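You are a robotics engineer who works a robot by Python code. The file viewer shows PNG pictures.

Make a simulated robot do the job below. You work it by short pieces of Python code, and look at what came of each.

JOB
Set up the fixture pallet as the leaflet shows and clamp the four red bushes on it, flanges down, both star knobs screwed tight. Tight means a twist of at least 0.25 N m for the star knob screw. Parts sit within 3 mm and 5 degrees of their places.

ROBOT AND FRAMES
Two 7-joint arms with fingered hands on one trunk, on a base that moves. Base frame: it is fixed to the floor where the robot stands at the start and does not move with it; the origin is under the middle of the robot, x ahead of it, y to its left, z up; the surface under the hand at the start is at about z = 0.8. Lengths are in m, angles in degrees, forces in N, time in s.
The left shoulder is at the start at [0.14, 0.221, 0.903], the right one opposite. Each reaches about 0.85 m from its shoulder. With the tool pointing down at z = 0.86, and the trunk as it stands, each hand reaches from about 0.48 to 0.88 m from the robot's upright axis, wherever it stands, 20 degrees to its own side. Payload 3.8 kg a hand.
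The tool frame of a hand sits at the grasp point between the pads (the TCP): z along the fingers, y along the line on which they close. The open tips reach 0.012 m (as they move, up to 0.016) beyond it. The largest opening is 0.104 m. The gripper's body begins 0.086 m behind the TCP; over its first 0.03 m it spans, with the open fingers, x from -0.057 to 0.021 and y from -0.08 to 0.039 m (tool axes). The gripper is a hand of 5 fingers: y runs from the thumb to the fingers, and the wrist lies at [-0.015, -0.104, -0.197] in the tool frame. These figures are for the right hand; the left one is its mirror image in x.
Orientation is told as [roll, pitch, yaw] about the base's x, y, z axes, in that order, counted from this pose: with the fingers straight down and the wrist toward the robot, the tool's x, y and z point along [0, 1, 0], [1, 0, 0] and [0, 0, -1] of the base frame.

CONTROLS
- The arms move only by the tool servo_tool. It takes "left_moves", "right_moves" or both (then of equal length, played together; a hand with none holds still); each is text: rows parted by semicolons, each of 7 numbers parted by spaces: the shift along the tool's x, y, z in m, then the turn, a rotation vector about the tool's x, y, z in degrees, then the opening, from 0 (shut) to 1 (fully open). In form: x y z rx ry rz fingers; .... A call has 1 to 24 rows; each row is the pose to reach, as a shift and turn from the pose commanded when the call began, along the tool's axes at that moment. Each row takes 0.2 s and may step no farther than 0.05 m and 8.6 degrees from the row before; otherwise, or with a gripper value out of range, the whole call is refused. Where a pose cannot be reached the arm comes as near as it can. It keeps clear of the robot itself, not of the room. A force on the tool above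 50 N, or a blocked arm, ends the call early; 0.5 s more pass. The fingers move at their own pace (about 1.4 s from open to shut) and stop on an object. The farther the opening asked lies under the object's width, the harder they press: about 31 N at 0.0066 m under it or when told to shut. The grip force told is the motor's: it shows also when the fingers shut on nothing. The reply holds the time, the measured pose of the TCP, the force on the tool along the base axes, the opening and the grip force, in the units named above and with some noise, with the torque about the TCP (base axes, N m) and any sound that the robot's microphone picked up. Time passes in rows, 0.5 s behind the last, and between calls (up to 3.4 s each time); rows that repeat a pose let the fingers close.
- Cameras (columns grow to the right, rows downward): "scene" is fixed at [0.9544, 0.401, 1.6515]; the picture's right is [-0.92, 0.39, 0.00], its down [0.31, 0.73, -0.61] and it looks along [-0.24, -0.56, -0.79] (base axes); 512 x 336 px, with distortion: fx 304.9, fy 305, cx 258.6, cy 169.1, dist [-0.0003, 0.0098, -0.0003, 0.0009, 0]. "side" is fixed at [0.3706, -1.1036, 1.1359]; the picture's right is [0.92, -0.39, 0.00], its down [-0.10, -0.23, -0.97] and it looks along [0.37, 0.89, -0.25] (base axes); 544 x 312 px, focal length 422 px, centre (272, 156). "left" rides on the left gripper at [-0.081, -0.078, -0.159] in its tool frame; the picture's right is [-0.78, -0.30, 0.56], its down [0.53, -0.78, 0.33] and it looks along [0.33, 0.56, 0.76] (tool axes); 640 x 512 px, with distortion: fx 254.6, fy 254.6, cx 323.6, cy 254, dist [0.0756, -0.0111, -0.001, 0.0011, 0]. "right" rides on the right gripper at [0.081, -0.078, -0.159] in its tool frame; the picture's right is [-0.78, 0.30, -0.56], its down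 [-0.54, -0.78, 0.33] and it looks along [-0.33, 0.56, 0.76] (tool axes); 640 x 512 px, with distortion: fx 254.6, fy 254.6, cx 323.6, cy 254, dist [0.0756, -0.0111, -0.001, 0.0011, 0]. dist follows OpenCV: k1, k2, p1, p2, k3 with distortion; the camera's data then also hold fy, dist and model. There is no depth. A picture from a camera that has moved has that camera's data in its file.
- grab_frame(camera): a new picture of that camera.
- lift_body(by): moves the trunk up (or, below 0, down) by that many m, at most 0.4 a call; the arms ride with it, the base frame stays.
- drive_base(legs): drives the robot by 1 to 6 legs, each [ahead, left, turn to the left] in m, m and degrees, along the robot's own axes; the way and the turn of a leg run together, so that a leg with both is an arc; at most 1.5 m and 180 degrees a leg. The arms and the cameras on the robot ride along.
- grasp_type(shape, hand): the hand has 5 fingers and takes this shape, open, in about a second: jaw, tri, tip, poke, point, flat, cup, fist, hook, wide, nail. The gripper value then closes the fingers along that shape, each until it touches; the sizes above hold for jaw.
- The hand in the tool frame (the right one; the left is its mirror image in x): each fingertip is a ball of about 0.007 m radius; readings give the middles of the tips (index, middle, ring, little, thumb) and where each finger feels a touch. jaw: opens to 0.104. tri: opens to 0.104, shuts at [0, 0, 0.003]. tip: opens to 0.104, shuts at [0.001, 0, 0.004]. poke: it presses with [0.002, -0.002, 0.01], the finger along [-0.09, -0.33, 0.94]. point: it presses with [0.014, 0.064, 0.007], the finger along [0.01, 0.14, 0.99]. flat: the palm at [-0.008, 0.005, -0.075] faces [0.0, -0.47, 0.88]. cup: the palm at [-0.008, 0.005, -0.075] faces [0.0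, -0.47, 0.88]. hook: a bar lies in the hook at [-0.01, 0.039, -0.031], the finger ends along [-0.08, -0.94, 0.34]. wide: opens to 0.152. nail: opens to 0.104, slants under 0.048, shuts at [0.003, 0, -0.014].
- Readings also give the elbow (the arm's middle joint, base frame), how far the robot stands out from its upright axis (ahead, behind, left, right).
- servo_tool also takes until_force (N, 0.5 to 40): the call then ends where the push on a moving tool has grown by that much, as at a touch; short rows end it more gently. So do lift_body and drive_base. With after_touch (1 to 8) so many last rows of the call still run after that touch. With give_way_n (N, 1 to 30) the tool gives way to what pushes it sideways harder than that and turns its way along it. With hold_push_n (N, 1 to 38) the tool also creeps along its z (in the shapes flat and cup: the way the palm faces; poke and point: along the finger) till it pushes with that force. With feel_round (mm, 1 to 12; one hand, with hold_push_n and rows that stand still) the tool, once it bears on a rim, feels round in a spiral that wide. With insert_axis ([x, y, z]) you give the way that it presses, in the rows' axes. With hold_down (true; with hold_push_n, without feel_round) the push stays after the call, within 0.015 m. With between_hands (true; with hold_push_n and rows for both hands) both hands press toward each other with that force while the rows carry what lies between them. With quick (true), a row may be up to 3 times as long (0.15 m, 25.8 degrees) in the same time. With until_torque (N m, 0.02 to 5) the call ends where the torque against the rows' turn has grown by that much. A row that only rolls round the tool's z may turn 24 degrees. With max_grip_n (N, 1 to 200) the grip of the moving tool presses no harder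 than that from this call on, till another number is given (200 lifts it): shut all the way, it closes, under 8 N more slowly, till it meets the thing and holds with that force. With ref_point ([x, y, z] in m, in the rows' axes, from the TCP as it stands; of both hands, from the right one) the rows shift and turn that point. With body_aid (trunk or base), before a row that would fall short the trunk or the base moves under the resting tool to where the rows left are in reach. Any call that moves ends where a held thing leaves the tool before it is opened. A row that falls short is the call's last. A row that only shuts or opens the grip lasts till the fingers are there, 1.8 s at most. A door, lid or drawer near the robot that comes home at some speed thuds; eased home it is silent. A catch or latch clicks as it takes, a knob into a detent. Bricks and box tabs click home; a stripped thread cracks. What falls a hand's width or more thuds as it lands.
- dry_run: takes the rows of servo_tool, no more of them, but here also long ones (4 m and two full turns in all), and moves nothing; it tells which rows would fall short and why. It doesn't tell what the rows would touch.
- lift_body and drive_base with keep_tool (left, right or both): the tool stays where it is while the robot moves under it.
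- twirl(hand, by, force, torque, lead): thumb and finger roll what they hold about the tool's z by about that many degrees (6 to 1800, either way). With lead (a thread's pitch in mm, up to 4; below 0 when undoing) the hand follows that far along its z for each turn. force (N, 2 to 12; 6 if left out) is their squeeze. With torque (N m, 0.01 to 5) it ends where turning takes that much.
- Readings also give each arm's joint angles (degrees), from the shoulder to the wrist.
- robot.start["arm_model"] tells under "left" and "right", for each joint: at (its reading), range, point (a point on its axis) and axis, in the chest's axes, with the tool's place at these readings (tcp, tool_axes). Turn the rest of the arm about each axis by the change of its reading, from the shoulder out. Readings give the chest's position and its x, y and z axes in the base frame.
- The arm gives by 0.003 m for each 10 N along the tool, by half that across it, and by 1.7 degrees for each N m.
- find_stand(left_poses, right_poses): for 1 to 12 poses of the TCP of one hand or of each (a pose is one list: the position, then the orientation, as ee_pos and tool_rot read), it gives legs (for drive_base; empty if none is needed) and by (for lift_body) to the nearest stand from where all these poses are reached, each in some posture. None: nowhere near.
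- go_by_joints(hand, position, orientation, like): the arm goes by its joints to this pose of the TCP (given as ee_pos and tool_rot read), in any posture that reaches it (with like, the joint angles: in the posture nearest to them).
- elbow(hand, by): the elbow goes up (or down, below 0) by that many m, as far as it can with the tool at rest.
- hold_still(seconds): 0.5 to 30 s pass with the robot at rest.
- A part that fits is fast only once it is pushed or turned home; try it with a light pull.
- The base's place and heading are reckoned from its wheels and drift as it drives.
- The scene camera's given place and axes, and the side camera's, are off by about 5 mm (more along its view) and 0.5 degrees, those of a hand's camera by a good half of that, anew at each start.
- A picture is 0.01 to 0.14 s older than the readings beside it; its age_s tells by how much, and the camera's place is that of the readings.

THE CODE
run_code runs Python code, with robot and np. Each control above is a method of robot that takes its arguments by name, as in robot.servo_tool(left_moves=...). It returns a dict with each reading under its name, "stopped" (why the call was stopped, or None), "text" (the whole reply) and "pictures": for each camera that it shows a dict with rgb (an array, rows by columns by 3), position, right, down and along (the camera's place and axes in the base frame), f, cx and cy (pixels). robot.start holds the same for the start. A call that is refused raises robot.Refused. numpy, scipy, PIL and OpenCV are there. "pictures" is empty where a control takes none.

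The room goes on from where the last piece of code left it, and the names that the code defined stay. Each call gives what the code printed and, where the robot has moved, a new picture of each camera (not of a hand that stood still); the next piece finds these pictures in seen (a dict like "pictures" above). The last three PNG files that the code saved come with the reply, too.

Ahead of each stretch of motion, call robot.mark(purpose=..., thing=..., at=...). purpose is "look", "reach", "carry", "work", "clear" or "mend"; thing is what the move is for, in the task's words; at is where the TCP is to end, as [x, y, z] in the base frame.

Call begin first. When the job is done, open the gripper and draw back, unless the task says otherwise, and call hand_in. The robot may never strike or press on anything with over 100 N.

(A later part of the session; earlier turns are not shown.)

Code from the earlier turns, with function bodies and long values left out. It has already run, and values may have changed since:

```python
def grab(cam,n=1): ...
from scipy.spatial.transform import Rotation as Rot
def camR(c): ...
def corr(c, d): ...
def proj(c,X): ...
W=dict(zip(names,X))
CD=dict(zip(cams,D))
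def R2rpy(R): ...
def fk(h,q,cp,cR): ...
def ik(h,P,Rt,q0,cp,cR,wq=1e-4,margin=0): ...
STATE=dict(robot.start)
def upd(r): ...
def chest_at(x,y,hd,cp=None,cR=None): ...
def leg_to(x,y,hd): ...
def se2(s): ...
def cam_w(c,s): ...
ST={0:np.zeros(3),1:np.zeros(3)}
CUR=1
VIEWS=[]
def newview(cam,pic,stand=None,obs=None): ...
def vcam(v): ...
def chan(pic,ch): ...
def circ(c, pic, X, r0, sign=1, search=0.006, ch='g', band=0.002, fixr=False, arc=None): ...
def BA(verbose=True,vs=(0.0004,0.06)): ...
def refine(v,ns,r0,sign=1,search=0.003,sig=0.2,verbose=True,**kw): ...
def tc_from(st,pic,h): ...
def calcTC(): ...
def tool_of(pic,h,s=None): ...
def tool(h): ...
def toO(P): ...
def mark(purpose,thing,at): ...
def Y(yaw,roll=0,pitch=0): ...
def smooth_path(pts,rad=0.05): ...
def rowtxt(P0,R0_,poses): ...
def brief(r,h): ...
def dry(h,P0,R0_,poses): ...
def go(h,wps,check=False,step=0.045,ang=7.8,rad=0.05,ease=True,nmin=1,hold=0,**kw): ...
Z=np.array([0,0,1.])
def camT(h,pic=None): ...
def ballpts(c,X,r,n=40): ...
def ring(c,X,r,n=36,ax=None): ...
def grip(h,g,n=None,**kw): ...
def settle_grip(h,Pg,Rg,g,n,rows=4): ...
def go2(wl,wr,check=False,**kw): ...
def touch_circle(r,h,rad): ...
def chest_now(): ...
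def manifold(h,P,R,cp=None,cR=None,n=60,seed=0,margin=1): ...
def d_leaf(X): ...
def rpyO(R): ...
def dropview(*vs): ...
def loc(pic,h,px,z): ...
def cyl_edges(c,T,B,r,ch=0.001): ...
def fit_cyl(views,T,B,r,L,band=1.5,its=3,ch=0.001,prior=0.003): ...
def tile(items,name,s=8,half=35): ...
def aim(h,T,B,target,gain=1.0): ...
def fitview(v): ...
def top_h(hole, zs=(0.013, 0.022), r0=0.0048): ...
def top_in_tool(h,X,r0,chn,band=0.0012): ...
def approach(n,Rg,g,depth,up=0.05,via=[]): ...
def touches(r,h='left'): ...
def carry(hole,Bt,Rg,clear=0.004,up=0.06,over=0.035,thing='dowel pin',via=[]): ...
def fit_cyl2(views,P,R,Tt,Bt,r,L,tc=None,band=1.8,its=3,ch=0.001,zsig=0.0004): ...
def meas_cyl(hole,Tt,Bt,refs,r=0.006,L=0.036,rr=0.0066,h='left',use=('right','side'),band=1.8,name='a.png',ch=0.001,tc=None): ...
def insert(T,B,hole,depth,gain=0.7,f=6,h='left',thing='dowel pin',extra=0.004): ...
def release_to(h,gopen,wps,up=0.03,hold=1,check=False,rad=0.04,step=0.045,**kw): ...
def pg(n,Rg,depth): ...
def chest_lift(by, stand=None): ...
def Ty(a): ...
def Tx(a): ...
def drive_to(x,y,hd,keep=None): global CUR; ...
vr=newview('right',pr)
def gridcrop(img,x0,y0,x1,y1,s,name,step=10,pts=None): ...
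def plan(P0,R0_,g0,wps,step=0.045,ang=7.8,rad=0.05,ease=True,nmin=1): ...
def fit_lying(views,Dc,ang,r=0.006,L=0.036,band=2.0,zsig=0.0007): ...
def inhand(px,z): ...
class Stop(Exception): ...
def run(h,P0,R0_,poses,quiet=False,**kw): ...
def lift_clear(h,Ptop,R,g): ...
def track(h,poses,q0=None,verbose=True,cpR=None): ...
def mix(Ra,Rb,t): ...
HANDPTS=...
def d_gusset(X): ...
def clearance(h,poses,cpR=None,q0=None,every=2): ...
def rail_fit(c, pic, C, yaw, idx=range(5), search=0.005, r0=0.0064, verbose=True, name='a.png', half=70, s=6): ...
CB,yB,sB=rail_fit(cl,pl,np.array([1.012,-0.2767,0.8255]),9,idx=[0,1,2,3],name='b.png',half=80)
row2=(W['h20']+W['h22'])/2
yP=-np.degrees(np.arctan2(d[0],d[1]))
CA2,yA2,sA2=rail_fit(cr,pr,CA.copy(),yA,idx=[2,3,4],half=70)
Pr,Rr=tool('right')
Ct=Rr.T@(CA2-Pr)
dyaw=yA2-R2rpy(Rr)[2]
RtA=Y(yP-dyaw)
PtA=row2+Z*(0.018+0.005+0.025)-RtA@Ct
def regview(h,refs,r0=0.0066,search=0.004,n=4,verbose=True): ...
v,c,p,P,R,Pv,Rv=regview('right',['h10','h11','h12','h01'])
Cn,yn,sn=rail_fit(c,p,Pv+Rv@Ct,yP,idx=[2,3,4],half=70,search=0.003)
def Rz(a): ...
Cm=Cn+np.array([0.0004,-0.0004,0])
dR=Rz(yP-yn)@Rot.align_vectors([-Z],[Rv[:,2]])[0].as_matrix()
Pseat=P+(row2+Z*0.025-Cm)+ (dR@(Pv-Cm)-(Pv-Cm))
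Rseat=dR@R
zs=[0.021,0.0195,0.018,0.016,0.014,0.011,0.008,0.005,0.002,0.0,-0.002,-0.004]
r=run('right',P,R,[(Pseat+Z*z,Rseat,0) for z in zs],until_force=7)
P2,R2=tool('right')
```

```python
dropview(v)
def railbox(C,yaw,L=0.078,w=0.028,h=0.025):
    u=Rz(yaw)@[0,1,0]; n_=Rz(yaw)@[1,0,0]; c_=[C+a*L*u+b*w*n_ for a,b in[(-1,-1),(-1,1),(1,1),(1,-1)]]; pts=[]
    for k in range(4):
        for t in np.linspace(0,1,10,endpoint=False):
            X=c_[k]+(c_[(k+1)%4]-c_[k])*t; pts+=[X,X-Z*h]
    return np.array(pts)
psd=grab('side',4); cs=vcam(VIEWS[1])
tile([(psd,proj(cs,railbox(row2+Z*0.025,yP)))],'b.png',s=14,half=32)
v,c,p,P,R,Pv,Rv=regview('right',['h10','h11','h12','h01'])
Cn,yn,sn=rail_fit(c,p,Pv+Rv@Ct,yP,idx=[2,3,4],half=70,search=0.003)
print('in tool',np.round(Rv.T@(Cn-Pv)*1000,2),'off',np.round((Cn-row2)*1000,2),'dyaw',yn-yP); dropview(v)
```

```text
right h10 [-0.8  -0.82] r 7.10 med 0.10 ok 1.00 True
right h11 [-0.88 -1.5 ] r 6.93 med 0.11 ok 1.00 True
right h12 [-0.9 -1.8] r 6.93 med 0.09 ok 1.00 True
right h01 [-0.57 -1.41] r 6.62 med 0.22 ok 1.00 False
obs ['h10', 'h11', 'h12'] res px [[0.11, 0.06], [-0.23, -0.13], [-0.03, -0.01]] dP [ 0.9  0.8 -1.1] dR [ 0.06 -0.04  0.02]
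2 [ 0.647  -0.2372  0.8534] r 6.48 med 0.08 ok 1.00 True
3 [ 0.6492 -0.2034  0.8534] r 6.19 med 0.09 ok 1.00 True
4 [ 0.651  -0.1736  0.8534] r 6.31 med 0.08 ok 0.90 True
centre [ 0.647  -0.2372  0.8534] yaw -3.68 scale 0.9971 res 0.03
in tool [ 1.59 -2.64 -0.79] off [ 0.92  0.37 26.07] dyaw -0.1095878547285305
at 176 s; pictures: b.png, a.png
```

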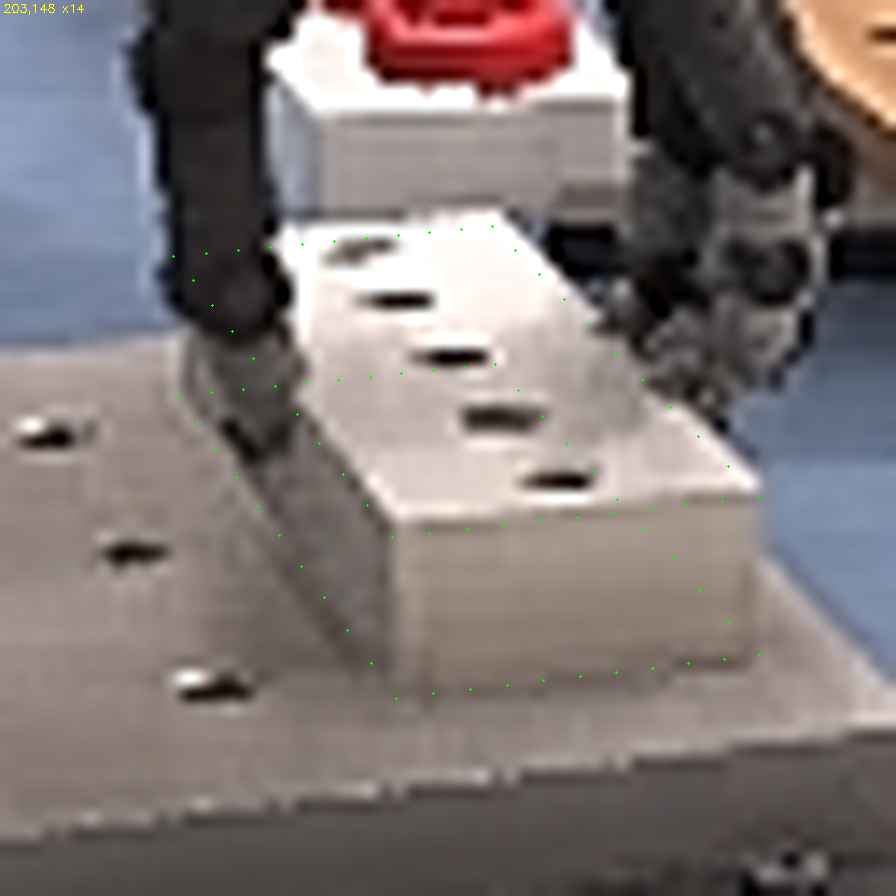

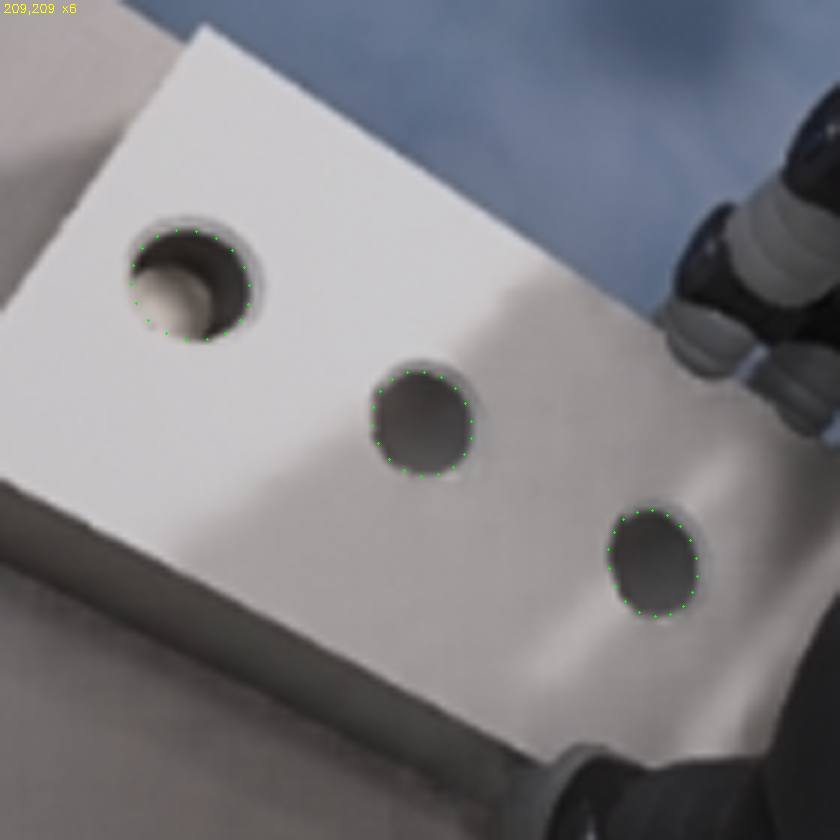

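```python
Ppark=np.array([0.525,-0.45,0.93]); Rpark=Y(38)
P,R=tool('right')
wps=[(np.array([0.61,-0.30,0.915]),Y(5),0.8),(Ppark,Rpark,0.8)]
poses=[(P,R,0.72),(P+Z*0.001,R,0.74)]+plan(P+Z*0.001,R,0.74,[(P+Z*0.045,R,0.74)]+wps,rad=0.03)
txt=dry('right',P,R,poses); print(txt); o=clearance('right',poses,every=3)
if 'every row' in txt:
    mark('clear','rail',Ppark); r=run('right',P,R,poses)
```

```text
every row is in reach
right fingertips at the last pose, as now bent (base frame): [[0.549, -0.421, 0.925], [0.559, -0.433, 0.925], [0.57, -0.446, 0.929], [0.585, -0.455, 0.941], [0.506, -0.463, 0.926]]
0 [ 0.649 -0.24   0.854] [ 84 -13 -91  92  44 -72  57] e 0.000 leaf hand 0.113 arm 0.293 gus 0.213 zmin 0.924 wr [ 0.54 -0.25  1.05] el [ 0.31 -0.48  1.04]
3 [ 0.635 -0.262  0.904] [ 87  -8 -85  98  50 -75  52] e 0.000 leaf hand 0.138 arm 0.321 gus 0.203 zmin 0.974 wr [ 0.53 -0.27  1.1 ] el [ 0.3  -0.5   1.06]
6 [ 0.576 -0.361  0.921] [ 86  15 -78 109  68 -67  19] e 0.000 leaf hand 0.176 arm 0.359 gus 0.209 zmin 0.991 wr [ 0.48 -0.41  1.12] el [ 0.2  -0.57  1.06]
9 [ 0.532 -0.437  0.929] [ 83  26 -71 106  88 -69 -16] e 0.000 leaf hand 0.207 arm 0.379 gus 0.241 zmin 0.999 wr [ 0.46 -0.51  1.13] el [ 0.15 -0.59  1.05]
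11 [ 0.525 -0.45   0.93 ] [ 83  28 -70 104  91 -70 -21] e 0.000 leaf hand 0.212 arm 0.382 gus 0.248 zmin 1.000 wr [ 0.45 -0.53  1.13] el [ 0.14 -0.59  1.05]
t=180.3 stop=None P=[ 0.5237 -0.4497  0.931 ] rpy=[-0.4 -0.1 37.5] F=[0.7, -0.5, 0.1] T=[-0.01, 0.02, -0.04] gap=0.0834 gf=0.0 q=[87.2, 29.4, -74.8, 105.5, 93.8, -66.3, -20.9] elb=[0.142, -0.5959, 1.068]
   | right joints allow a turn about the tool's z of: [200.0, -150.0]
at 180 s; pictures: scene, right, side
```

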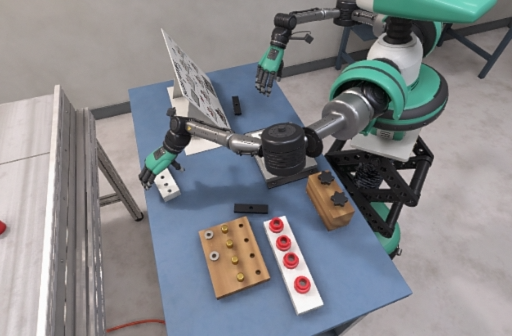

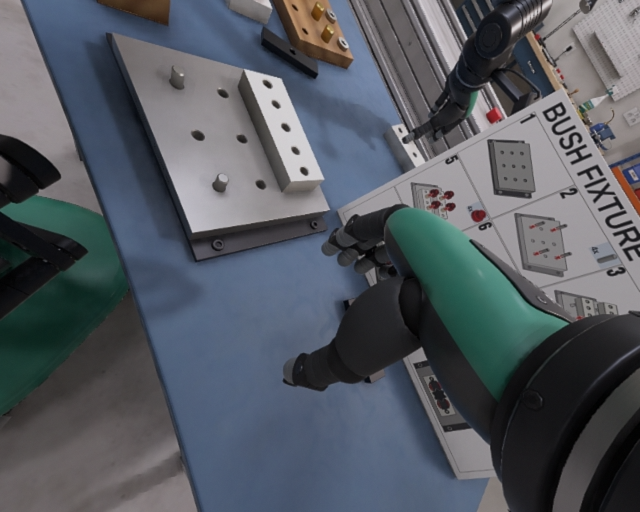

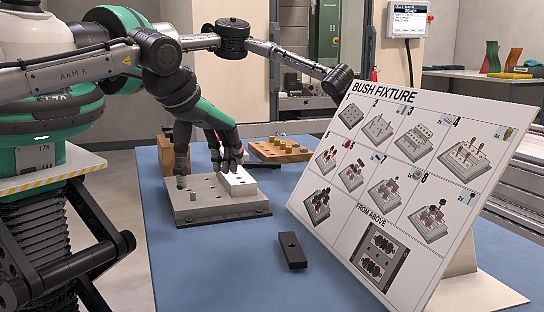

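```python
dropview(vr) if False else None
pl=grab('left',3); cl=cam_w(corr(pl,CD['left']),ST[CUR])
CB,yB,sB=rail_fit(cl,pl,CB.copy(),yB,idx=[0,1,2,3],name=None,verbose=False)
RgB=Y(yB); PgB=np.array([CB[0],CB[1],0.8215])+RgB@[0,0.002,0]
mark('reach','rail',PgB)
r=go('left',[(PgB+Z*0.028,RgB,0.9),(PgB,RgB,0.74)],step=0.02,rad=0.012,max_grip_n=15)
P,R=tool('left'); print(np.round((P-PgB)*1000,1), r['left_fingertips'])
r=run('left',P,R,[(PgB,RgB,0.0)]*4,max_grip_n=15)
print(r['left_fingertips'])
```

```text
centre [ 1.0103 -0.2767  0.8255] yaw 8.78 scale 0.9990 res 0.11
t=182.0 stop=None P=[ 1.0134 -0.2754  0.821 ] rpy=[ 0.2 -0.   8.6] F=[0.1, 0.2, 0.0] T=[0.0, -0.01, 0.01] gap=0.0767 gf=0.1 q=[-54.2, 116.8, 34.8, 78.2, 66.9, -55.5, 91.2] elb=[0.7361, -0.0243, 1.1605]
   | left joints allow a turn about the tool's z of: [50.0, -50.0]
[ 1.   1.  -0.5] [[-0.0053, 0.045, 0.0035], [0.0108, 0.0451, 0.0042], [0.0281, 0.0463, 0.0], [0.0422, 0.047, -0.0139], [-0.0001, -0.0429, 0.0041]]
t=183.3 stop=None P=[ 1.0137 -0.2776  0.8209] rpy=[0.1 0.1 9.1] F=[0.3, -0.5, 0.0] T=[0.0, 0.03, 0.01] gap=0.054 gf=4.9 q=[-54.1, 117.0, 34.8, 78.3, 67.0, -56.0, 91.7] elb=[0.7336, -0.0257, 1.1617]
   | left_mean force: [0.01, -0.01, -0.42]
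   | left_touch: [[-0.0056, 0.0262, 0.0034], -, -, -, [-0.0001, -0.0307, 0.0027]]
   | right_mean force: [-0.11, 0.06, -0.38]
   | left joints allow a turn about the tool's z of: [50.0, -50.0]
[[-0.0064, 0.0321, 0.003], [0.0109, 0.0321, 0.0041], [0.0278, 0.032, 0.0002], [0.0426, 0.0299, -0.0119], [0.0002, -0.0374, 0.0024]]
at 183 s; pictures: scene, left, side
```

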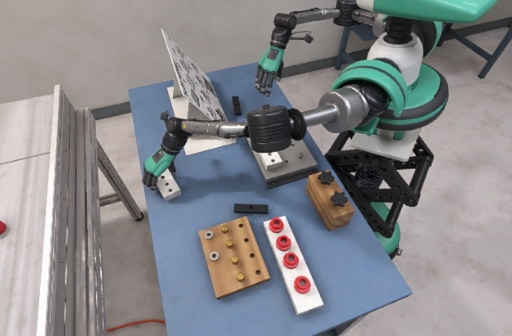

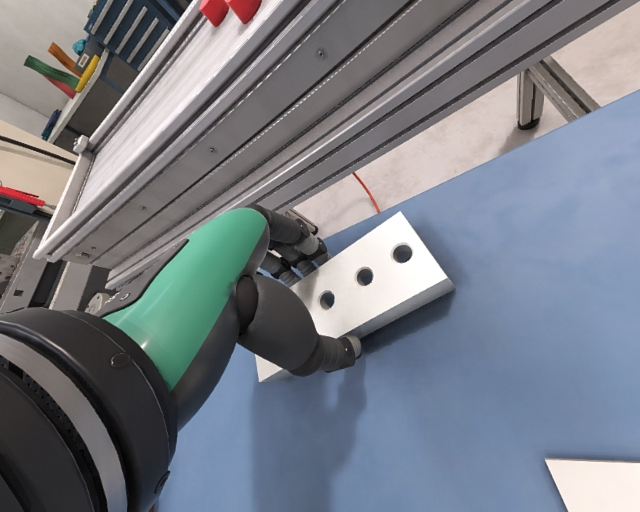

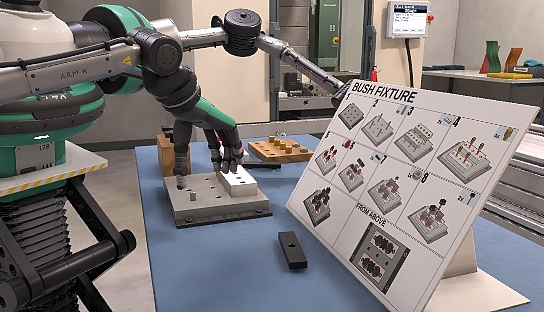

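```python
pl=grab('left',4); cl=cam_w(corr(pl,CD['left']),ST[CUR])
CB2,yB2,sB=rail_fit(cl,pl,CB.copy(),yB,idx=[0,1,2],half=70)
P,R=tool('left'); Ct=R.T@(CB2-P); dyaw=yB2-R2rpy(R)[2]; print(np.round(Ct*1000,1),dyaw)
RtB=Y(yP-dyaw); Pmid=np.array([0.86,-0.16,0.89])
poses=plan(P,R,0,[(P+np.array([0,0.004,0.04]),R,0),(np.array([0.97,-0.19,0.885]),RtB,0),(Pmid,RtB,0)],rad=0.04,step=0.04)
print(dry('left',P,R,poses)); o=clearance('left',poses,every=2)
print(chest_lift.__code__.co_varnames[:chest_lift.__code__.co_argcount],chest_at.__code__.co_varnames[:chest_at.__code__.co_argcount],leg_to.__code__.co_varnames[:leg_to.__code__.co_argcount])
cp,cR=chest_now(); print(cp,cR)
Rs,t_=se2(ST[CUR]); bx,by,bh=STATE['robot x, y, heading']; bw=Rs@[bx,by,0]+t_; bhw=bh+np.degrees(ST[CUR][2]); print(bw,bhw)
def chest_for(x_,y_,hd):
    dRz=Rz(hd-bhw); return np.array([x_,y_,0])+dRz@(cp-bw),dRz@cR
q=o[-1][0]; qr=np.array(STATE['right_joint angles'])
for f_ in np.linspace(0,1,7)[1:]:
    cpR=chest_for(bw[0]+(0.19-bw[0])*f_,bw[1]+(0.02-bw[1])*f_,bhw+(-25-bhw)*f_)
    q=track('left',[(Pmid,RtB,0)],q0=q,cpR=cpR)[0][0]; qr=track('right',[(Ppark,Rpark,0)],q0=qr,cpR=cpR)[0][0]
row0=(W['h00']+W['h02'])/2
o=track('left',plan(Pmid,RtB,0,[(row0+Z*0.06,RtB,0),(row0+Z*0.02,RtB,0)],ease=False),q0=q,cpR=cpR)
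```

```text
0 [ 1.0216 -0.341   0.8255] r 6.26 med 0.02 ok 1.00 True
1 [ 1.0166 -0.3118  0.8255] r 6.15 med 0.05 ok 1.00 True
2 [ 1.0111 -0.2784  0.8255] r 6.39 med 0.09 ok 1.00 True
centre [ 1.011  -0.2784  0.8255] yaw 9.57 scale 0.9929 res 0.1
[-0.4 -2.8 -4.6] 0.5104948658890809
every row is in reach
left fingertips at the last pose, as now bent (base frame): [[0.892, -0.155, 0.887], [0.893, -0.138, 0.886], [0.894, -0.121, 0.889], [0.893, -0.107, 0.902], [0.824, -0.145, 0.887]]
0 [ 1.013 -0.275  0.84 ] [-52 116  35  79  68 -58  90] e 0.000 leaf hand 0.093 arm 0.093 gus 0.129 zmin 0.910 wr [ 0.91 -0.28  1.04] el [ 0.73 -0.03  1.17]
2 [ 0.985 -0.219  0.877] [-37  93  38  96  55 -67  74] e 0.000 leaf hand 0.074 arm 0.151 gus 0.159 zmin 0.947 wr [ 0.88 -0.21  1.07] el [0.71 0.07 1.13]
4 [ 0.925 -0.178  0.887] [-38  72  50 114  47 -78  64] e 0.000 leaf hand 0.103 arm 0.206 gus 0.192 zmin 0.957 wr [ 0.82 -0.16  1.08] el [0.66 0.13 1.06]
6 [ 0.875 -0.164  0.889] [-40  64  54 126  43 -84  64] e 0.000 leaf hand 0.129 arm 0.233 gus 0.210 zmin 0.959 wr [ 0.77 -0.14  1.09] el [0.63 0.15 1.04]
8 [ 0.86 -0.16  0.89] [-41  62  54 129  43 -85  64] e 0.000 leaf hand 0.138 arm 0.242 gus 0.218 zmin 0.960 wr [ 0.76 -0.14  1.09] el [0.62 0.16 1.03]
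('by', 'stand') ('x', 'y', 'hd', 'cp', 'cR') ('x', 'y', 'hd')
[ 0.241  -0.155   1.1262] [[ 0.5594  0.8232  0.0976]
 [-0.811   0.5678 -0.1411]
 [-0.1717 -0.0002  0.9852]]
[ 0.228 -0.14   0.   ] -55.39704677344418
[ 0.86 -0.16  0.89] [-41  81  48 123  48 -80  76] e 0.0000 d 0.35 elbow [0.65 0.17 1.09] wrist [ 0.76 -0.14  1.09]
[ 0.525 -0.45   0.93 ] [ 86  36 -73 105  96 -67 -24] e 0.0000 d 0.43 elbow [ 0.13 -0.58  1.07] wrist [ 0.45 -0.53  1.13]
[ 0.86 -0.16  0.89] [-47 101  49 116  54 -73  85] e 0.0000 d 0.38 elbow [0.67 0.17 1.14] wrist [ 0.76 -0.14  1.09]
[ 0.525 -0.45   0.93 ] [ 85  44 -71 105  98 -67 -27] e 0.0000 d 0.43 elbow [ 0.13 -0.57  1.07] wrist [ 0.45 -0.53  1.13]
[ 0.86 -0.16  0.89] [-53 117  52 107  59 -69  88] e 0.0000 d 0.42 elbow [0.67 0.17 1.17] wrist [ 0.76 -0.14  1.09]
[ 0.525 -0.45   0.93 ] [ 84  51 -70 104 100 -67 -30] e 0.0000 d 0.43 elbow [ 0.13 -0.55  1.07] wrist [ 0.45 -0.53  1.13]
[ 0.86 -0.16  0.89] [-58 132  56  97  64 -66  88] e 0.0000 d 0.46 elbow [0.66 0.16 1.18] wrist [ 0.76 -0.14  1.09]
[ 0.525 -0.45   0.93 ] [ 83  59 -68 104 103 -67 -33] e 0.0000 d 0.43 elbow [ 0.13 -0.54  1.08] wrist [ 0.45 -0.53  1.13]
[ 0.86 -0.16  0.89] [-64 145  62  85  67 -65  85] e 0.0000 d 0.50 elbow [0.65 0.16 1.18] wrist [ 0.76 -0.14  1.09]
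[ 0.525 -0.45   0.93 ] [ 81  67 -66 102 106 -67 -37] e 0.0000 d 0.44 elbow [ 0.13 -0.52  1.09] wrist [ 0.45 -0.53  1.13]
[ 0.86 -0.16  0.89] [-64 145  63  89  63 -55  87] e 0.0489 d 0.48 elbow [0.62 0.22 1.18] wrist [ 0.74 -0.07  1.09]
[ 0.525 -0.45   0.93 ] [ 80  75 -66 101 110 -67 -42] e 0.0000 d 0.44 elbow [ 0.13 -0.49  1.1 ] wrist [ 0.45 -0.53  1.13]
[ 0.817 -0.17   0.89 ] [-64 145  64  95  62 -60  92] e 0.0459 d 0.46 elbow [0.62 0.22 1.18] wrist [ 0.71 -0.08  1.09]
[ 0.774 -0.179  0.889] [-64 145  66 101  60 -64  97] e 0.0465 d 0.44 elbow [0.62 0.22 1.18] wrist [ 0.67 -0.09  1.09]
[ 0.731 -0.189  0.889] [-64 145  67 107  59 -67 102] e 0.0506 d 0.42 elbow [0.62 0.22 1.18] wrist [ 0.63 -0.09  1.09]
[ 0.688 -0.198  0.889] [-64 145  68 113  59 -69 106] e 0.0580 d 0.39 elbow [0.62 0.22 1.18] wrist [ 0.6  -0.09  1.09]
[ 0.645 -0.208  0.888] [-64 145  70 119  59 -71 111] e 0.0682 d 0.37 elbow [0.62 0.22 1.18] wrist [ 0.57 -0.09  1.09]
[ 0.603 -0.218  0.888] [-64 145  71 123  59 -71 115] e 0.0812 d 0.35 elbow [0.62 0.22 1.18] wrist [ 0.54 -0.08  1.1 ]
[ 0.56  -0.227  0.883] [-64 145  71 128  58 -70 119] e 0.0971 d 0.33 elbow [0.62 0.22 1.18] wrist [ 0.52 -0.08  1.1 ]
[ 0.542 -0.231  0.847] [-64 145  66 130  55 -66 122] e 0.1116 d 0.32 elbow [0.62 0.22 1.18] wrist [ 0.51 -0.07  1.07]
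at 183 s; pictures: scene, side, a.png
```

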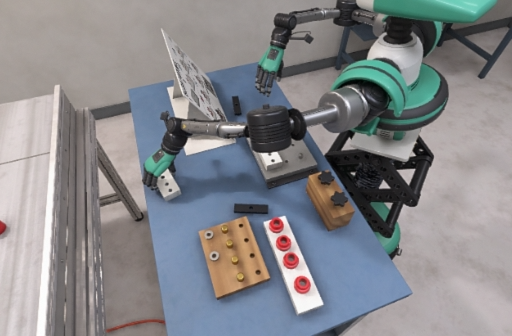

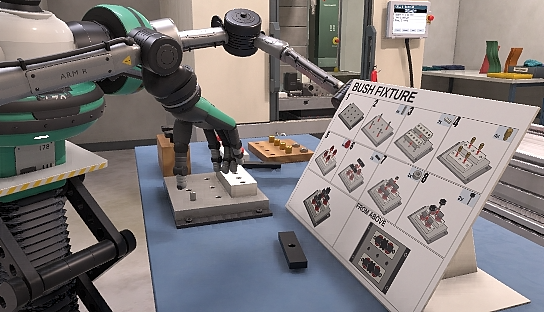

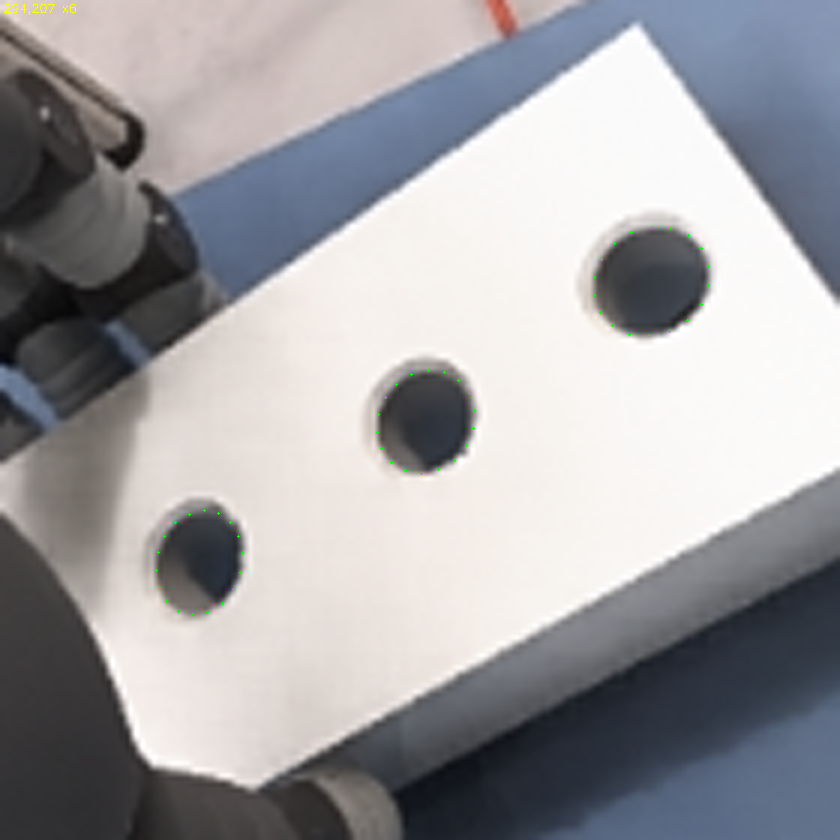

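```python
cp,cR=chest_now(); qn=np.array(STATE['left_joint angles'])
for q2 in range(70,92,3):
    qq=qn.copy(); qq[1]=q2; _,_,pts,axs=fk('left',qq,cp,cR); print(q2,np.round(np.degrees(np.arccos(abs(axs[0]@axs[2]))),1),end='; ')
print(); print('axis1',np.round(axs[0],3),np.round(pts[:4],3))
def jpath(h,qa,qb,n=9,cpR=None,verbose=True):
    cp,cR=cpR if cpR is not None else chest_now(); out=[]
    for t in np.linspace(0,1,n):
        q=qa+(qb-qa)*t; P,R,pts,_=fk(h,q,cp,cR); H=P+HANDPTS@R.T; fa=pts[3]+np.outer(np.linspace(0,1,12),pts[5]-pts[3])
        out.append((P,R))
        if verbose: print(np.round(P,3),np.round(R2rpy(R)),np.round(q).astype(int),'leaf %.3f %.3f'%(np.min(d_leaf(H)),np.min(d_leaf(fa))),'el',np.round(pts[3],2))
    return out
Pa_=np.array([0.98,-0.205,0.885]); qa,e=ik('left',Pa_,RtB,[-37,85,40,100,52,-70,70],cp,cR,wq=2e-3); print(np.round(qa),e)
for q0 in ([90,90,-80,120,45,-80,65],[70,90,-60,120,45,-80,65],[50,90,-40,120,45,-80,65]):
    qb,e=ik('left',Pmid,RtB,q0,cp,cR,wq=2e-3); print(np.round(qb),e); jpath('left',qa,qb,7)
```

```text
70 20.0; 73 17.0; 76 14.0; 79 11.0; 82 8.0; 85 5.0; 88 2.0; 91 0.9; 
axis1 [-0.823 -0.568  0.   ] [[ 0.388 -0.101  1.119]
 [ 0.445 -0.061  1.119]
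 [ 0.518 -0.013  1.12 ]
 [ 0.703  0.079  1.107]]
[-36.  86.  41.  99.  54. -68.  65.] 4.117017833124319e-06
[ 90. 112. -88. 129.  52. -71.  78.] 1.5180529040535223e-05
[ 0.98  -0.205  0.885] [ 0. -0. -4.] [-36  86  41  99  54 -68  65] leaf 0.084 0.175 el [0.7  0.09 1.1 ]
[ 0.953 -0.246  0.899] [  1.  -2. -10.] [-15  91  20 104  53 -69  67] leaf 0.041 0.144 el [0.7  0.08 1.12]
[ 0.935 -0.256  0.915] [  4.  -4. -13.] [  6  95  -2 109  53 -69  69] leaf 0.045 0.143 el [0.7  0.08 1.14]
[ 0.923 -0.24   0.926] [  6.  -6. -14.] [ 27  99 -23 114  53 -70  71] leaf 0.066 0.161 el [0.69 0.09 1.16]
[ 0.913 -0.208  0.928] [  7.  -6. -11.] [ 48 103 -45 119  52 -70  73] leaf 0.089 0.188 el [0.68 0.11 1.17]
[ 0.894 -0.175  0.916] [ 5. -4. -8.] [ 69 107 -67 124  52 -70  76] leaf 0.116 0.218 el [0.65 0.14 1.16]
[ 0.86 -0.16  0.89] [ 0.  0. -4.] [ 90 112 -88 129  52 -71  78] leaf 0.138 0.242 el [0.63 0.16 1.13]
[ 71. 113. -74. 129.  54. -66.  82.] 2.1521877471320298e-05
[ 0.98  -0.205  0.885] [ 0. -0. -4.] [-36  86  41  99  54 -68  65] leaf 0.084 0.175 el [0.7  0.09 1.1 ]
[ 0.951 -0.248  0.895] [  1.  -1. -10.] [-18  91  22 104  54 -68  68] leaf 0.040 0.143 el [0.7  0.08 1.12]
[ 0.929 -0.263  0.906] [  3.  -3. -14.] [  0  95   3 109  54 -67  71] leaf 0.043 0.139 el [0.7  0.08 1.14]
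[ 0.915 -0.252  0.915] [  4.  -4. -15.] [ 18 100 -16 114  54 -67  73] leaf 0.063 0.154 el [0.7  0.08 1.16]
[ 0.903 -0.224  0.917] [  5.  -5. -13.] [ 36 104 -35 119  54 -67  76] leaf 0.084 0.180 el [0.68 0.1  1.18]
[ 0.887 -0.188  0.909] [ 4. -3. -9.] [ 54 108 -54 124  54 -66  79] leaf 0.111 0.211 el [0.66 0.13 1.18]
[ 0.86 -0.16  0.89] [ 0.  0. -4.] [ 71 113 -74 129  54 -66  82] leaf 0.138 0.242 el [0.63 0.16 1.17]
[ 55. 116. -61. 129.  56. -60.  86.] 3.107814444129987e-05
[ 0.98  -0.205  0.885] [ 0. -0. -4.] [-36  86  41  99  54 -68  65] leaf 0.084 0.175 el [0.7  0.09 1.1 ]
[ 0.949 -0.251  0.892] [  0.  -1. -10.] [-20  91  24 104  54 -67  69] leaf 0.038 0.141 el [0.7  0.08 1.12]
[ 0.925 -0.27   0.9  ] [  2.  -3. -14.] [ -5  96   7 109  55 -66  72] leaf 0.041 0.136 el [0.71 0.07 1.15]
[ 0.908 -0.263  0.906] [  3.  -3. -15.] [ 10 101 -10 114  55 -64  76] leaf 0.061 0.149 el [0.7  0.08 1.17]
[ 0.896 -0.236  0.908] [  4.  -4. -14.] [ 25 106 -27 119  55 -63  79] leaf 0.081 0.174 el [0.68 0.09 1.19]
[ 0.882 -0.198  0.903] [  3.  -3. -10.] [ 40 111 -44 124  56 -62  82] leaf 0.107 0.206 el [0.66 0.12 1.2 ]
[ 0.86 -0.16  0.89] [ 0.  0. -4.] [ 55 116 -61 129  56 -60  86] leaf 0.138 0.242 el [0.64 0.15 1.2 ]
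at 183 s; pictures: none, as the robot has not moved
```

```python
P,R=tool('left'); PA_=np.array([1.0,-0.175,0.885])
mark('carry','rail',row0+Z*0.045)
poses=[(P,R,0),(P+Z*0.003,R,0),(P+Z*0.010,R,0)]+plan(P+Z*0.01,R,0,[(P+np.array([0,0.006,0.04]),R,0),(PA_,RtB,0)],rad=0.025,step=0.035)
r=run('left',P,R,poses,max_grip_n=15)
cp,cR=chest_now(); qa=np.array(r['left_joint angles'])
for Pb in ([0.93,-0.15,0.89],[0.88,-0.15,0.89]):
    qb,e=ik('left',np.array(Pb),RtB,[85,100,-80,120,45,-80,65],cp,cR,wq=2e-3); print(np.round(qb),e); jpath('left',qa,qb,7)
```

```text
t=185.8 stop=None P=[ 0.9977 -0.1741  0.8845] rpy=[-0.4 -0.2 -4.4] F=[0.6, -0.6, -1.9] T=[0.03, -0.03, 0.03] gap=0.0481 gf=14.5 q=[-27.6, 79.7, 38.4, 96.6, 51.9, -68.6, 56.7] elb=[0.6828, 0.1155, 1.0815]
   | left_touch: [[-0.0055, 0.0257, 0.004], [0.0112, 0.0263, 0.0039], [0.0271, 0.0261, 0.0003], -, [-0.0006, -0.0301, 0.0032]]
   | left joints allow a turn about the tool's z of: [110.0, -110.0]
[ 87. 107. -85. 114.  56. -65.  69.] 1.1312101940658564e-05
[ 0.996 -0.173  0.885] [-0. -0. -4.] [-28  80  38  97  52 -69  57] leaf 0.120 0.210 el [0.68 0.11 1.08]
[ 0.976 -0.227  0.895] [ -0.  -1. -11.] [ -9  84  18 100  53 -68  59] leaf 0.067 0.166 el [0.7  0.09 1.09]
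[ 0.962 -0.25   0.909] [  2.  -3. -14.] [ 11  89  -3 102  53 -67  61] leaf 0.045 0.148 el [0.7  0.08 1.11]
[ 0.957 -0.244  0.921] [  4.  -4. -15.] [ 30  93 -23 105  54 -67  63] leaf 0.051 0.154 el [0.7  0.08 1.13]
[ 0.955 -0.217  0.925] [  5.  -5. -13.] [ 49  98 -44 108  55 -66  65] leaf 0.071 0.174 el [0.69 0.1  1.15]
[ 0.948 -0.18   0.916] [ 4. -4. -9.] [ 68 102 -64 111  55 -65  67] leaf 0.100 0.203 el [0.67 0.12 1.15]
[ 0.93 -0.15  0.89] [ 0. -0. -4.] [ 87 107 -85 114  56 -65  69] leaf 0.130 0.233 el [0.65 0.15 1.13]
[ 87. 112. -86. 125.  53. -68.  75.] 1.174144883209887e-05
[ 0.996 -0.173  0.885] [-0. -0. -4.] [-28  80  38  97  52 -69  57] leaf 0.120 0.210 el [0.68 0.11 1.08]
[ 0.968 -0.235  0.9  ] [  0.  -2. -12.] [ -8  85  18 101  52 -68  60] leaf 0.058 0.160 el [0.7  0.09 1.1 ]
[ 0.947 -0.259  0.917] [  3.  -4. -16.] [ 11  90  -3 106  52 -68  63] leaf 0.045 0.145 el [0.7  0.08 1.12]
[ 0.935 -0.25   0.929] [  5.  -6. -17.] [ 30  96 -24 111  53 -68  66] leaf 0.061 0.156 el [0.7  0.09 1.15]
[ 0.926 -0.217  0.932] [  7.  -6. -14.] [ 49 101 -45 116  53 -68  69] leaf 0.083 0.182 el [0.68 0.11 1.16]
[ 0.91  -0.177  0.919] [ 5. -4. -9.] [ 68 107 -65 120  53 -68  72] leaf 0.112 0.214 el [0.66 0.14 1.16]
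[ 0.88 -0.15  0.89] [ 0.  0. -4.] [ 87 112 -86 125  53 -68  75] leaf 0.140 0.244 el [0.63 0.16 1.14]
at 186 s; pictures: scene, left, side
```

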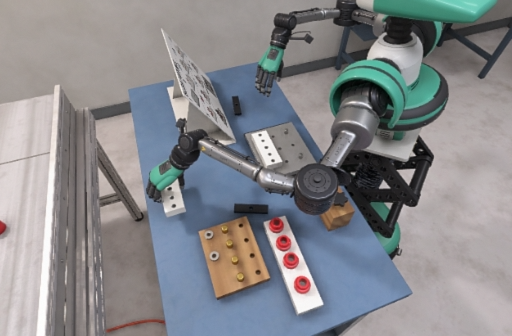

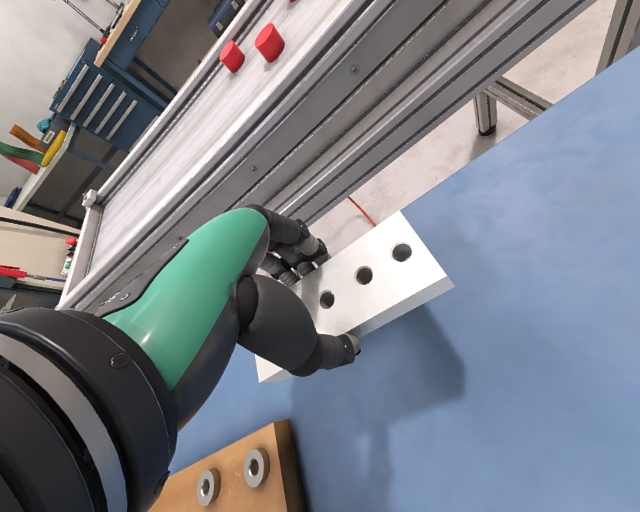

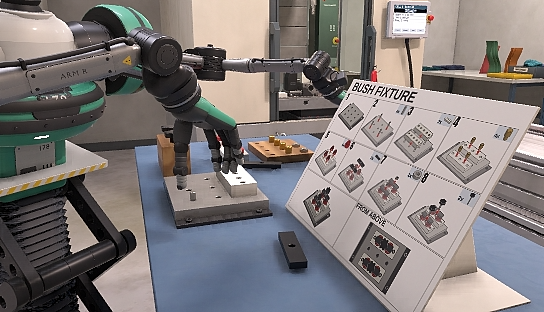

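```python
res_=[]
for xb in (0.92,0.96,1.0):
  for yb in (-0.2,-0.175,-0.15,-0.12):
    for zb in (0.885,):
      for q1 in (70,90,110):
        Pb=np.array([xb,yb,zb]); qb,e=ik('left',Pb,RtB,[q1,95,10-q1,105,50,-70,60],cp,cR,wq=2e-3)
        pp=jpath('left',qa,qb,13,verbose=False); Ps=np.array([a for a,_ in pp])
        clr=min(np.min(d_leaf(a+HANDPTS@b.T)) for a,b in pp); L=np.linalg.norm(np.diff(Ps,axis=0),axis=1).sum()
        res_.append((clr,L,Ps[:,2].min(),Pb,np.round(qb)))
for a in sorted(res_,key=lambda a:-a[0])[:14]: print('%.3f len %.3f zmin %.3f'%a[:3],a[3],a[4])
```

```text
0.068 len 0.100 zmin 0.879 [ 1.    -0.2    0.885] [ 67.  91. -63.  94.  57. -64.  64.]
0.067 len 0.123 zmin 0.881 [ 1.    -0.175  0.885] [ 67.  95. -65.  95.  59. -61.  63.]
0.066 len 0.151 zmin 0.883 [ 1.    -0.15   0.885] [ 67.  99. -67.  97.  61. -58.  62.]
0.065 len 0.185 zmin 0.884 [ 1.    -0.12   0.885] [ 68. 104. -70.  97.  64. -54.  59.]
0.063 len 0.197 zmin 0.885 [ 1.    -0.12   0.885] [ 88. 103. -86.  97.  61. -58.  57.]
0.062 len 0.162 zmin 0.884 [ 1.    -0.15   0.885] [ 88.  99. -85.  97.  59. -60.  60.]
0.062 len 0.136 zmin 0.882 [ 1.    -0.175  0.885] [ 87.  95. -84.  95.  58. -62.  62.]
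0.062 len 0.115 zmin 0.878 [ 1.    -0.2    0.885] [ 87.  91. -83.  94.  57. -64.  64.]
0.061 len 0.219 zmin 0.885 [ 1.    -0.12   0.885] [ 109.  103. -103.   97.   58.  -62.   54.]
0.059 len 0.179 zmin 0.885 [ 1.    -0.15   0.885] [ 108.   99. -103.   97.   57.  -63.   58.]
0.058 len 0.150 zmin 0.883 [ 1.    -0.175  0.885] [ 108.   95. -103.   95.   57.  -64.   61.]
0.055 len 0.130 zmin 0.878 [ 1.    -0.2    0.885] [ 107.   91. -103.   94.   57.  -64.   63.]
0.051 len 0.255 zmin 0.885 [ 0.96  -0.12   0.885] [ 109.  109. -103.  108.   55.  -65.   59.]
0.050 len 0.228 zmin 0.885 [ 0.96  -0.12   0.885] [ 89. 108. -87. 108.  58. -60.  62.]
at 186 s; pictures: none, as the robot has not moved
```

```python
Pn_,Rn_=tool('left'); q=qa.copy(); SIM={}
def stand_f(f_): return (bw[0]+(0.19-bw[0])*f_,bw[1]+(0.02-bw[1])*f_,bhw+(-25-bhw)*f_)
for f_ in np.arange(0.025,0.61,0.025):
    cpR=chest_for(*stand_f(f_)); q=track('left',[(Pn_,Rn_,0)],q0=q,cpR=cpR,verbose=False)[0][0]; SIM[round(f_,3)]=(q.copy(),cpR)
for f_ in (0.075,0.1,0.125,0.2,0.3,0.45,0.6):
    q,cpR=SIM[f_]; best=[]
    for Pb in ([0.998,-0.174,0.885],[0.9,-0.15,0.89],[0.84,-0.13,0.89],[0.78,-0.13,0.895]):
        qb,e=ik('left',np.array(Pb),RtB,[88,90,-80,115,50,-70,65],*cpR,wq=2e-3)
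        pp=jpath('left',q,qb,13,verbose=False,cpR=cpR); Ps=np.array([a for a,_ in pp])
        clr=min(np.min(d_leaf(a+HANDPTS@b.T)) for a,b in pp); L=np.linalg.norm(np.diff(Ps,axis=0),axis=1).sum()
        best.append('x%.2f clr %.3f len %.2f z %.3f-%.3f q2 %d e%.3f'%(Pb[0],clr,L,Ps[:,2].min(),Ps[:,2].max(),qb[1],e))
    print(f_,np.round(q)); print('    '+'\n    '.join(best))
```

```text
0.075 [-30.  91.  33.  93.  58. -62.  63.]
    x1.00 clr 0.119 len 0.02 z 0.883-0.885 q2 89 e0.000
    x0.90 clr 0.088 len 0.14 z 0.884-0.914 q2 103 e0.000
    x0.84 clr 0.077 len 0.22 z 0.884-0.927 q2 112 e0.000
    x0.78 clr 0.071 len 0.28 z 0.884-0.931 q2 117 e0.001
0.1 [-32.  95.  33.  92.  60. -61.  65.]
    x1.00 clr 0.119 len 0.07 z 0.878-0.887 q2 86 e0.000
    x0.90 clr 0.105 len 0.12 z 0.884-0.910 q2 101 e0.000
    x0.84 clr 0.090 len 0.20 z 0.884-0.922 q2 110 e0.000
    x0.78 clr 0.082 len 0.26 z 0.884-0.926 q2 114 e0.000
0.125 [-34.  98.  33.  91.  62. -59.  66.]
    x1.00 clr 0.119 len 0.12 z 0.873-0.891 q2 84 e0.000
    x0.90 clr 0.118 len 0.12 z 0.884-0.908 q2 99 e0.000
    x0.84 clr 0.104 len 0.19 z 0.884-0.919 q2 107 e0.000
    x0.78 clr 0.094 len 0.25 z 0.884-0.922 q2 112 e0.000
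0.2 [-40. 107.  34.  88.  66. -55.  69.]
    x1.00 clr 0.119 len 0.28 z 0.858-0.903 q2 78 e0.000
    x0.90 clr 0.120 len 0.21 z 0.884-0.910 q2 92 e0.000
    x0.84 clr 0.120 len 0.23 z 0.884-0.916 q2 100 e0.000
    x0.78 clr 0.120 len 0.26 z 0.884-0.916 q2 104 e0.000
0.3 [-46. 118.  37.  82.  72. -51.  71.]
    x1.00 clr 0.119 len 0.51 z 0.838-0.927 q2 69 e0.000
    x0.90 clr 0.120 len 0.39 z 0.873-0.928 q2 83 e0.000
    x0.84 clr 0.120 len 0.36 z 0.883-0.927 q2 91 e0.000
    x0.78 clr 0.120 len 0.37 z 0.884-0.923 q2 94 e0.000
0.45 [-55. 131.  41.  73.  79. -49.  69.]
    x1.00 clr 0.119 len 0.88 z 0.800-0.974 q2 56 e0.000
    x0.90 clr 0.120 len 0.70 z 0.846-0.967 q2 70 e0.000
    x0.84 clr 0.120 len 0.63 z 0.862-0.962 q2 78 e0.000
    x0.78 clr 0.120 len 0.61 z 0.866-0.954 q2 80 e0.000
0.6 [-62. 144.  47.  60.  85. -48.  65.]
    x1.00 clr 0.119 len 1.32 z 0.751-1.036 q2 42 e0.000
    x0.90 clr 0.120 len 1.07 z 0.813-1.022 q2 57 e0.000
    x0.84 clr 0.120 len 0.97 z 0.835-1.013 q2 65 e0.000
    x0.78 clr 0.120 len 0.92 z 0.841-1.002 q2 67 e0.000
at 186 s; pictures: none, as the robot has not moved
```

```python
mark('carry','rail',row0+Z*0.045)
r=drive_to(*stand_f(0.18),keep='both')
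cp,cR=chest_now(); qa=np.array(r['left_joint angles']); Pb=np.array([0.84,-0.14,0.89])
qb,e=ik('left',Pb,RtB,[88,95,-80,115,50,-70,65],cp,cR,wq=2e-3); print(np.round(qb),e); pp=jpath('left',qa,qb,9)
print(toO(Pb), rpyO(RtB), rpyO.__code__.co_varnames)
```

```text
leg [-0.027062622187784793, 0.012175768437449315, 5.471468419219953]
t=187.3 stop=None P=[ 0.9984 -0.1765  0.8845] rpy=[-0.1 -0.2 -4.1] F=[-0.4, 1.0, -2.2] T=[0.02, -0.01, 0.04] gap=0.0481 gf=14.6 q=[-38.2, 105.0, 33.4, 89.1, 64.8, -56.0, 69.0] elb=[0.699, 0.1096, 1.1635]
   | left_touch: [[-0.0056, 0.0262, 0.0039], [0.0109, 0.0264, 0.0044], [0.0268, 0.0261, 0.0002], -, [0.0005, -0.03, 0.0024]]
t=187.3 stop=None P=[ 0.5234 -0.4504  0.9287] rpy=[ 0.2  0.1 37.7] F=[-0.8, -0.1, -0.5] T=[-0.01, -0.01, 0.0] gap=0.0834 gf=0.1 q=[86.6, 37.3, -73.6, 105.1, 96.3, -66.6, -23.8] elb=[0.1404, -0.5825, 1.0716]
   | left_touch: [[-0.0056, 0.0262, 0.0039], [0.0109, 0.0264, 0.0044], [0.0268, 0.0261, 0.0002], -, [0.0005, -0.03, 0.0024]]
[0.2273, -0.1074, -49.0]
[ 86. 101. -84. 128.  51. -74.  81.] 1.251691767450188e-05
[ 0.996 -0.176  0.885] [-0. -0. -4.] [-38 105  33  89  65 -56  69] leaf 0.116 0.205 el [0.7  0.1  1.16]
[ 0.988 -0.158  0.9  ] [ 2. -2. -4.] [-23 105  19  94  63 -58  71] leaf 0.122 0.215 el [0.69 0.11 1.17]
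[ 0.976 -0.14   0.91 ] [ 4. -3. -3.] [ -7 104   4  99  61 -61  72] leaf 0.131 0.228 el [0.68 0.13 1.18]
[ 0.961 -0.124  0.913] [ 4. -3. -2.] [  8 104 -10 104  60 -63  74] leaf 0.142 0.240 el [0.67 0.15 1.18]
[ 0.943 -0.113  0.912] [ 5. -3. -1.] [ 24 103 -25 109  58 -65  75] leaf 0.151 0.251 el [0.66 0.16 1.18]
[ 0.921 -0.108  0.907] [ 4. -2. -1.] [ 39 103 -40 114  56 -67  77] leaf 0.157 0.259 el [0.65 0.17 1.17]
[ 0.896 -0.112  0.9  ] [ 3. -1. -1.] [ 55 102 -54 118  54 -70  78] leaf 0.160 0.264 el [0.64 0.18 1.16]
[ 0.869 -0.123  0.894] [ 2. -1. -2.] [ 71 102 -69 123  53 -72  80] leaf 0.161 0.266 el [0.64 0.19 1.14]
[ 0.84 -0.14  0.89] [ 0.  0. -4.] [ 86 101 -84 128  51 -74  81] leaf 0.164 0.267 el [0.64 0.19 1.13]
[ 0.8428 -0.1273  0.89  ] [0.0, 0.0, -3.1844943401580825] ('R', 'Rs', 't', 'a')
at 187 s; pictures: scene, side
```

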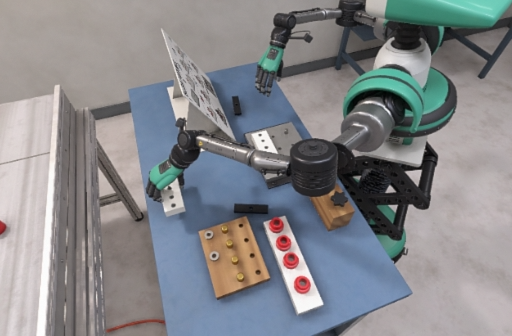

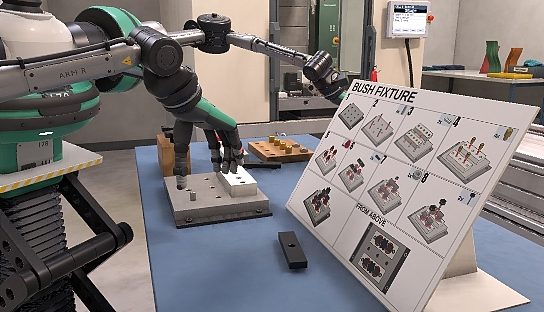

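```python
r=upd(robot.go_by_joints(hand='left',position=[float(a) for a in toO(Pb)],orientation=[float(a) for a in rpyO(RtB)],like=[float(a) for a in qb])); brief(r,'left')
if not r['stopped'] and r['left_joint angles'][0]>50 and r['left_finger_gap']>0.04:
    r=drive_to(0.19,0.02,-25,keep='both')
```

```text
t=191.6 stop=None P=[ 0.84   -0.1397  0.8891] rpy=[ 0.3  0.2 -3.9] F=[0.5, -1.1, -1.9] T=[-0.03, -0.05, 0.0] gap=0.0481 gf=15.3 q=[86.8, 101.2, -83.9, 128.5, 51.0, -74.8, 80.9] elb=[0.6325, 0.202, 1.127]
   | left_touch: [[-0.0059, 0.0261, 0.003], [0.0117, 0.0259, 0.0038], [0.028, 0.0259, 0.0008], -, [-0.0008, -0.0297, 0.0027]]
leg [-0.10792302726138212, 0.08302625274862319, 24.89704677344418]
t=195.9 stop=None P=[ 0.8352 -0.1552  0.8899] rpy=[ 0.   0.  -5.6] F=[0.0, 0.8, -2.1] T=[-0.02, -0.01, 0.02] gap=0.0481 gf=15.0 q=[92.4, 30.5, -85.0, 81.4, 48.0, -79.4, 75.1] elb=[0.6292, 0.1939, 1.0882]
   | left_touch: [[-0.0065, 0.0264, 0.0044], [0.0108, 0.0261, 0.004], [0.0278, 0.0262, 0.0004], -, [0.0004, -0.0299, 0.0032]]
t=195.9 stop=None P=[ 0.5088 -0.4575  0.9296] rpy=[ 0.   0.  36.2] F=[0.7, -0.1, -0.1] T=[0.01, 0.01, -0.03] gap=0.0834 gf=0.0 q=[77.7, 74.4, -63.3, 101.2, 108.8, -67.5, -41.3] elb=[0.1179, -0.4905, 1.092]
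   | left_touch: [[-0.0065, 0.0264, 0.0044], [0.0108, 0.0261, 0.004], [0.0278, 0.0262, 0.0004], -, [0.0004, -0.0299, 0.0032]]
[0.1892, 0.022, -25.7]
at 196 s; pictures: scene, right, left, side
```

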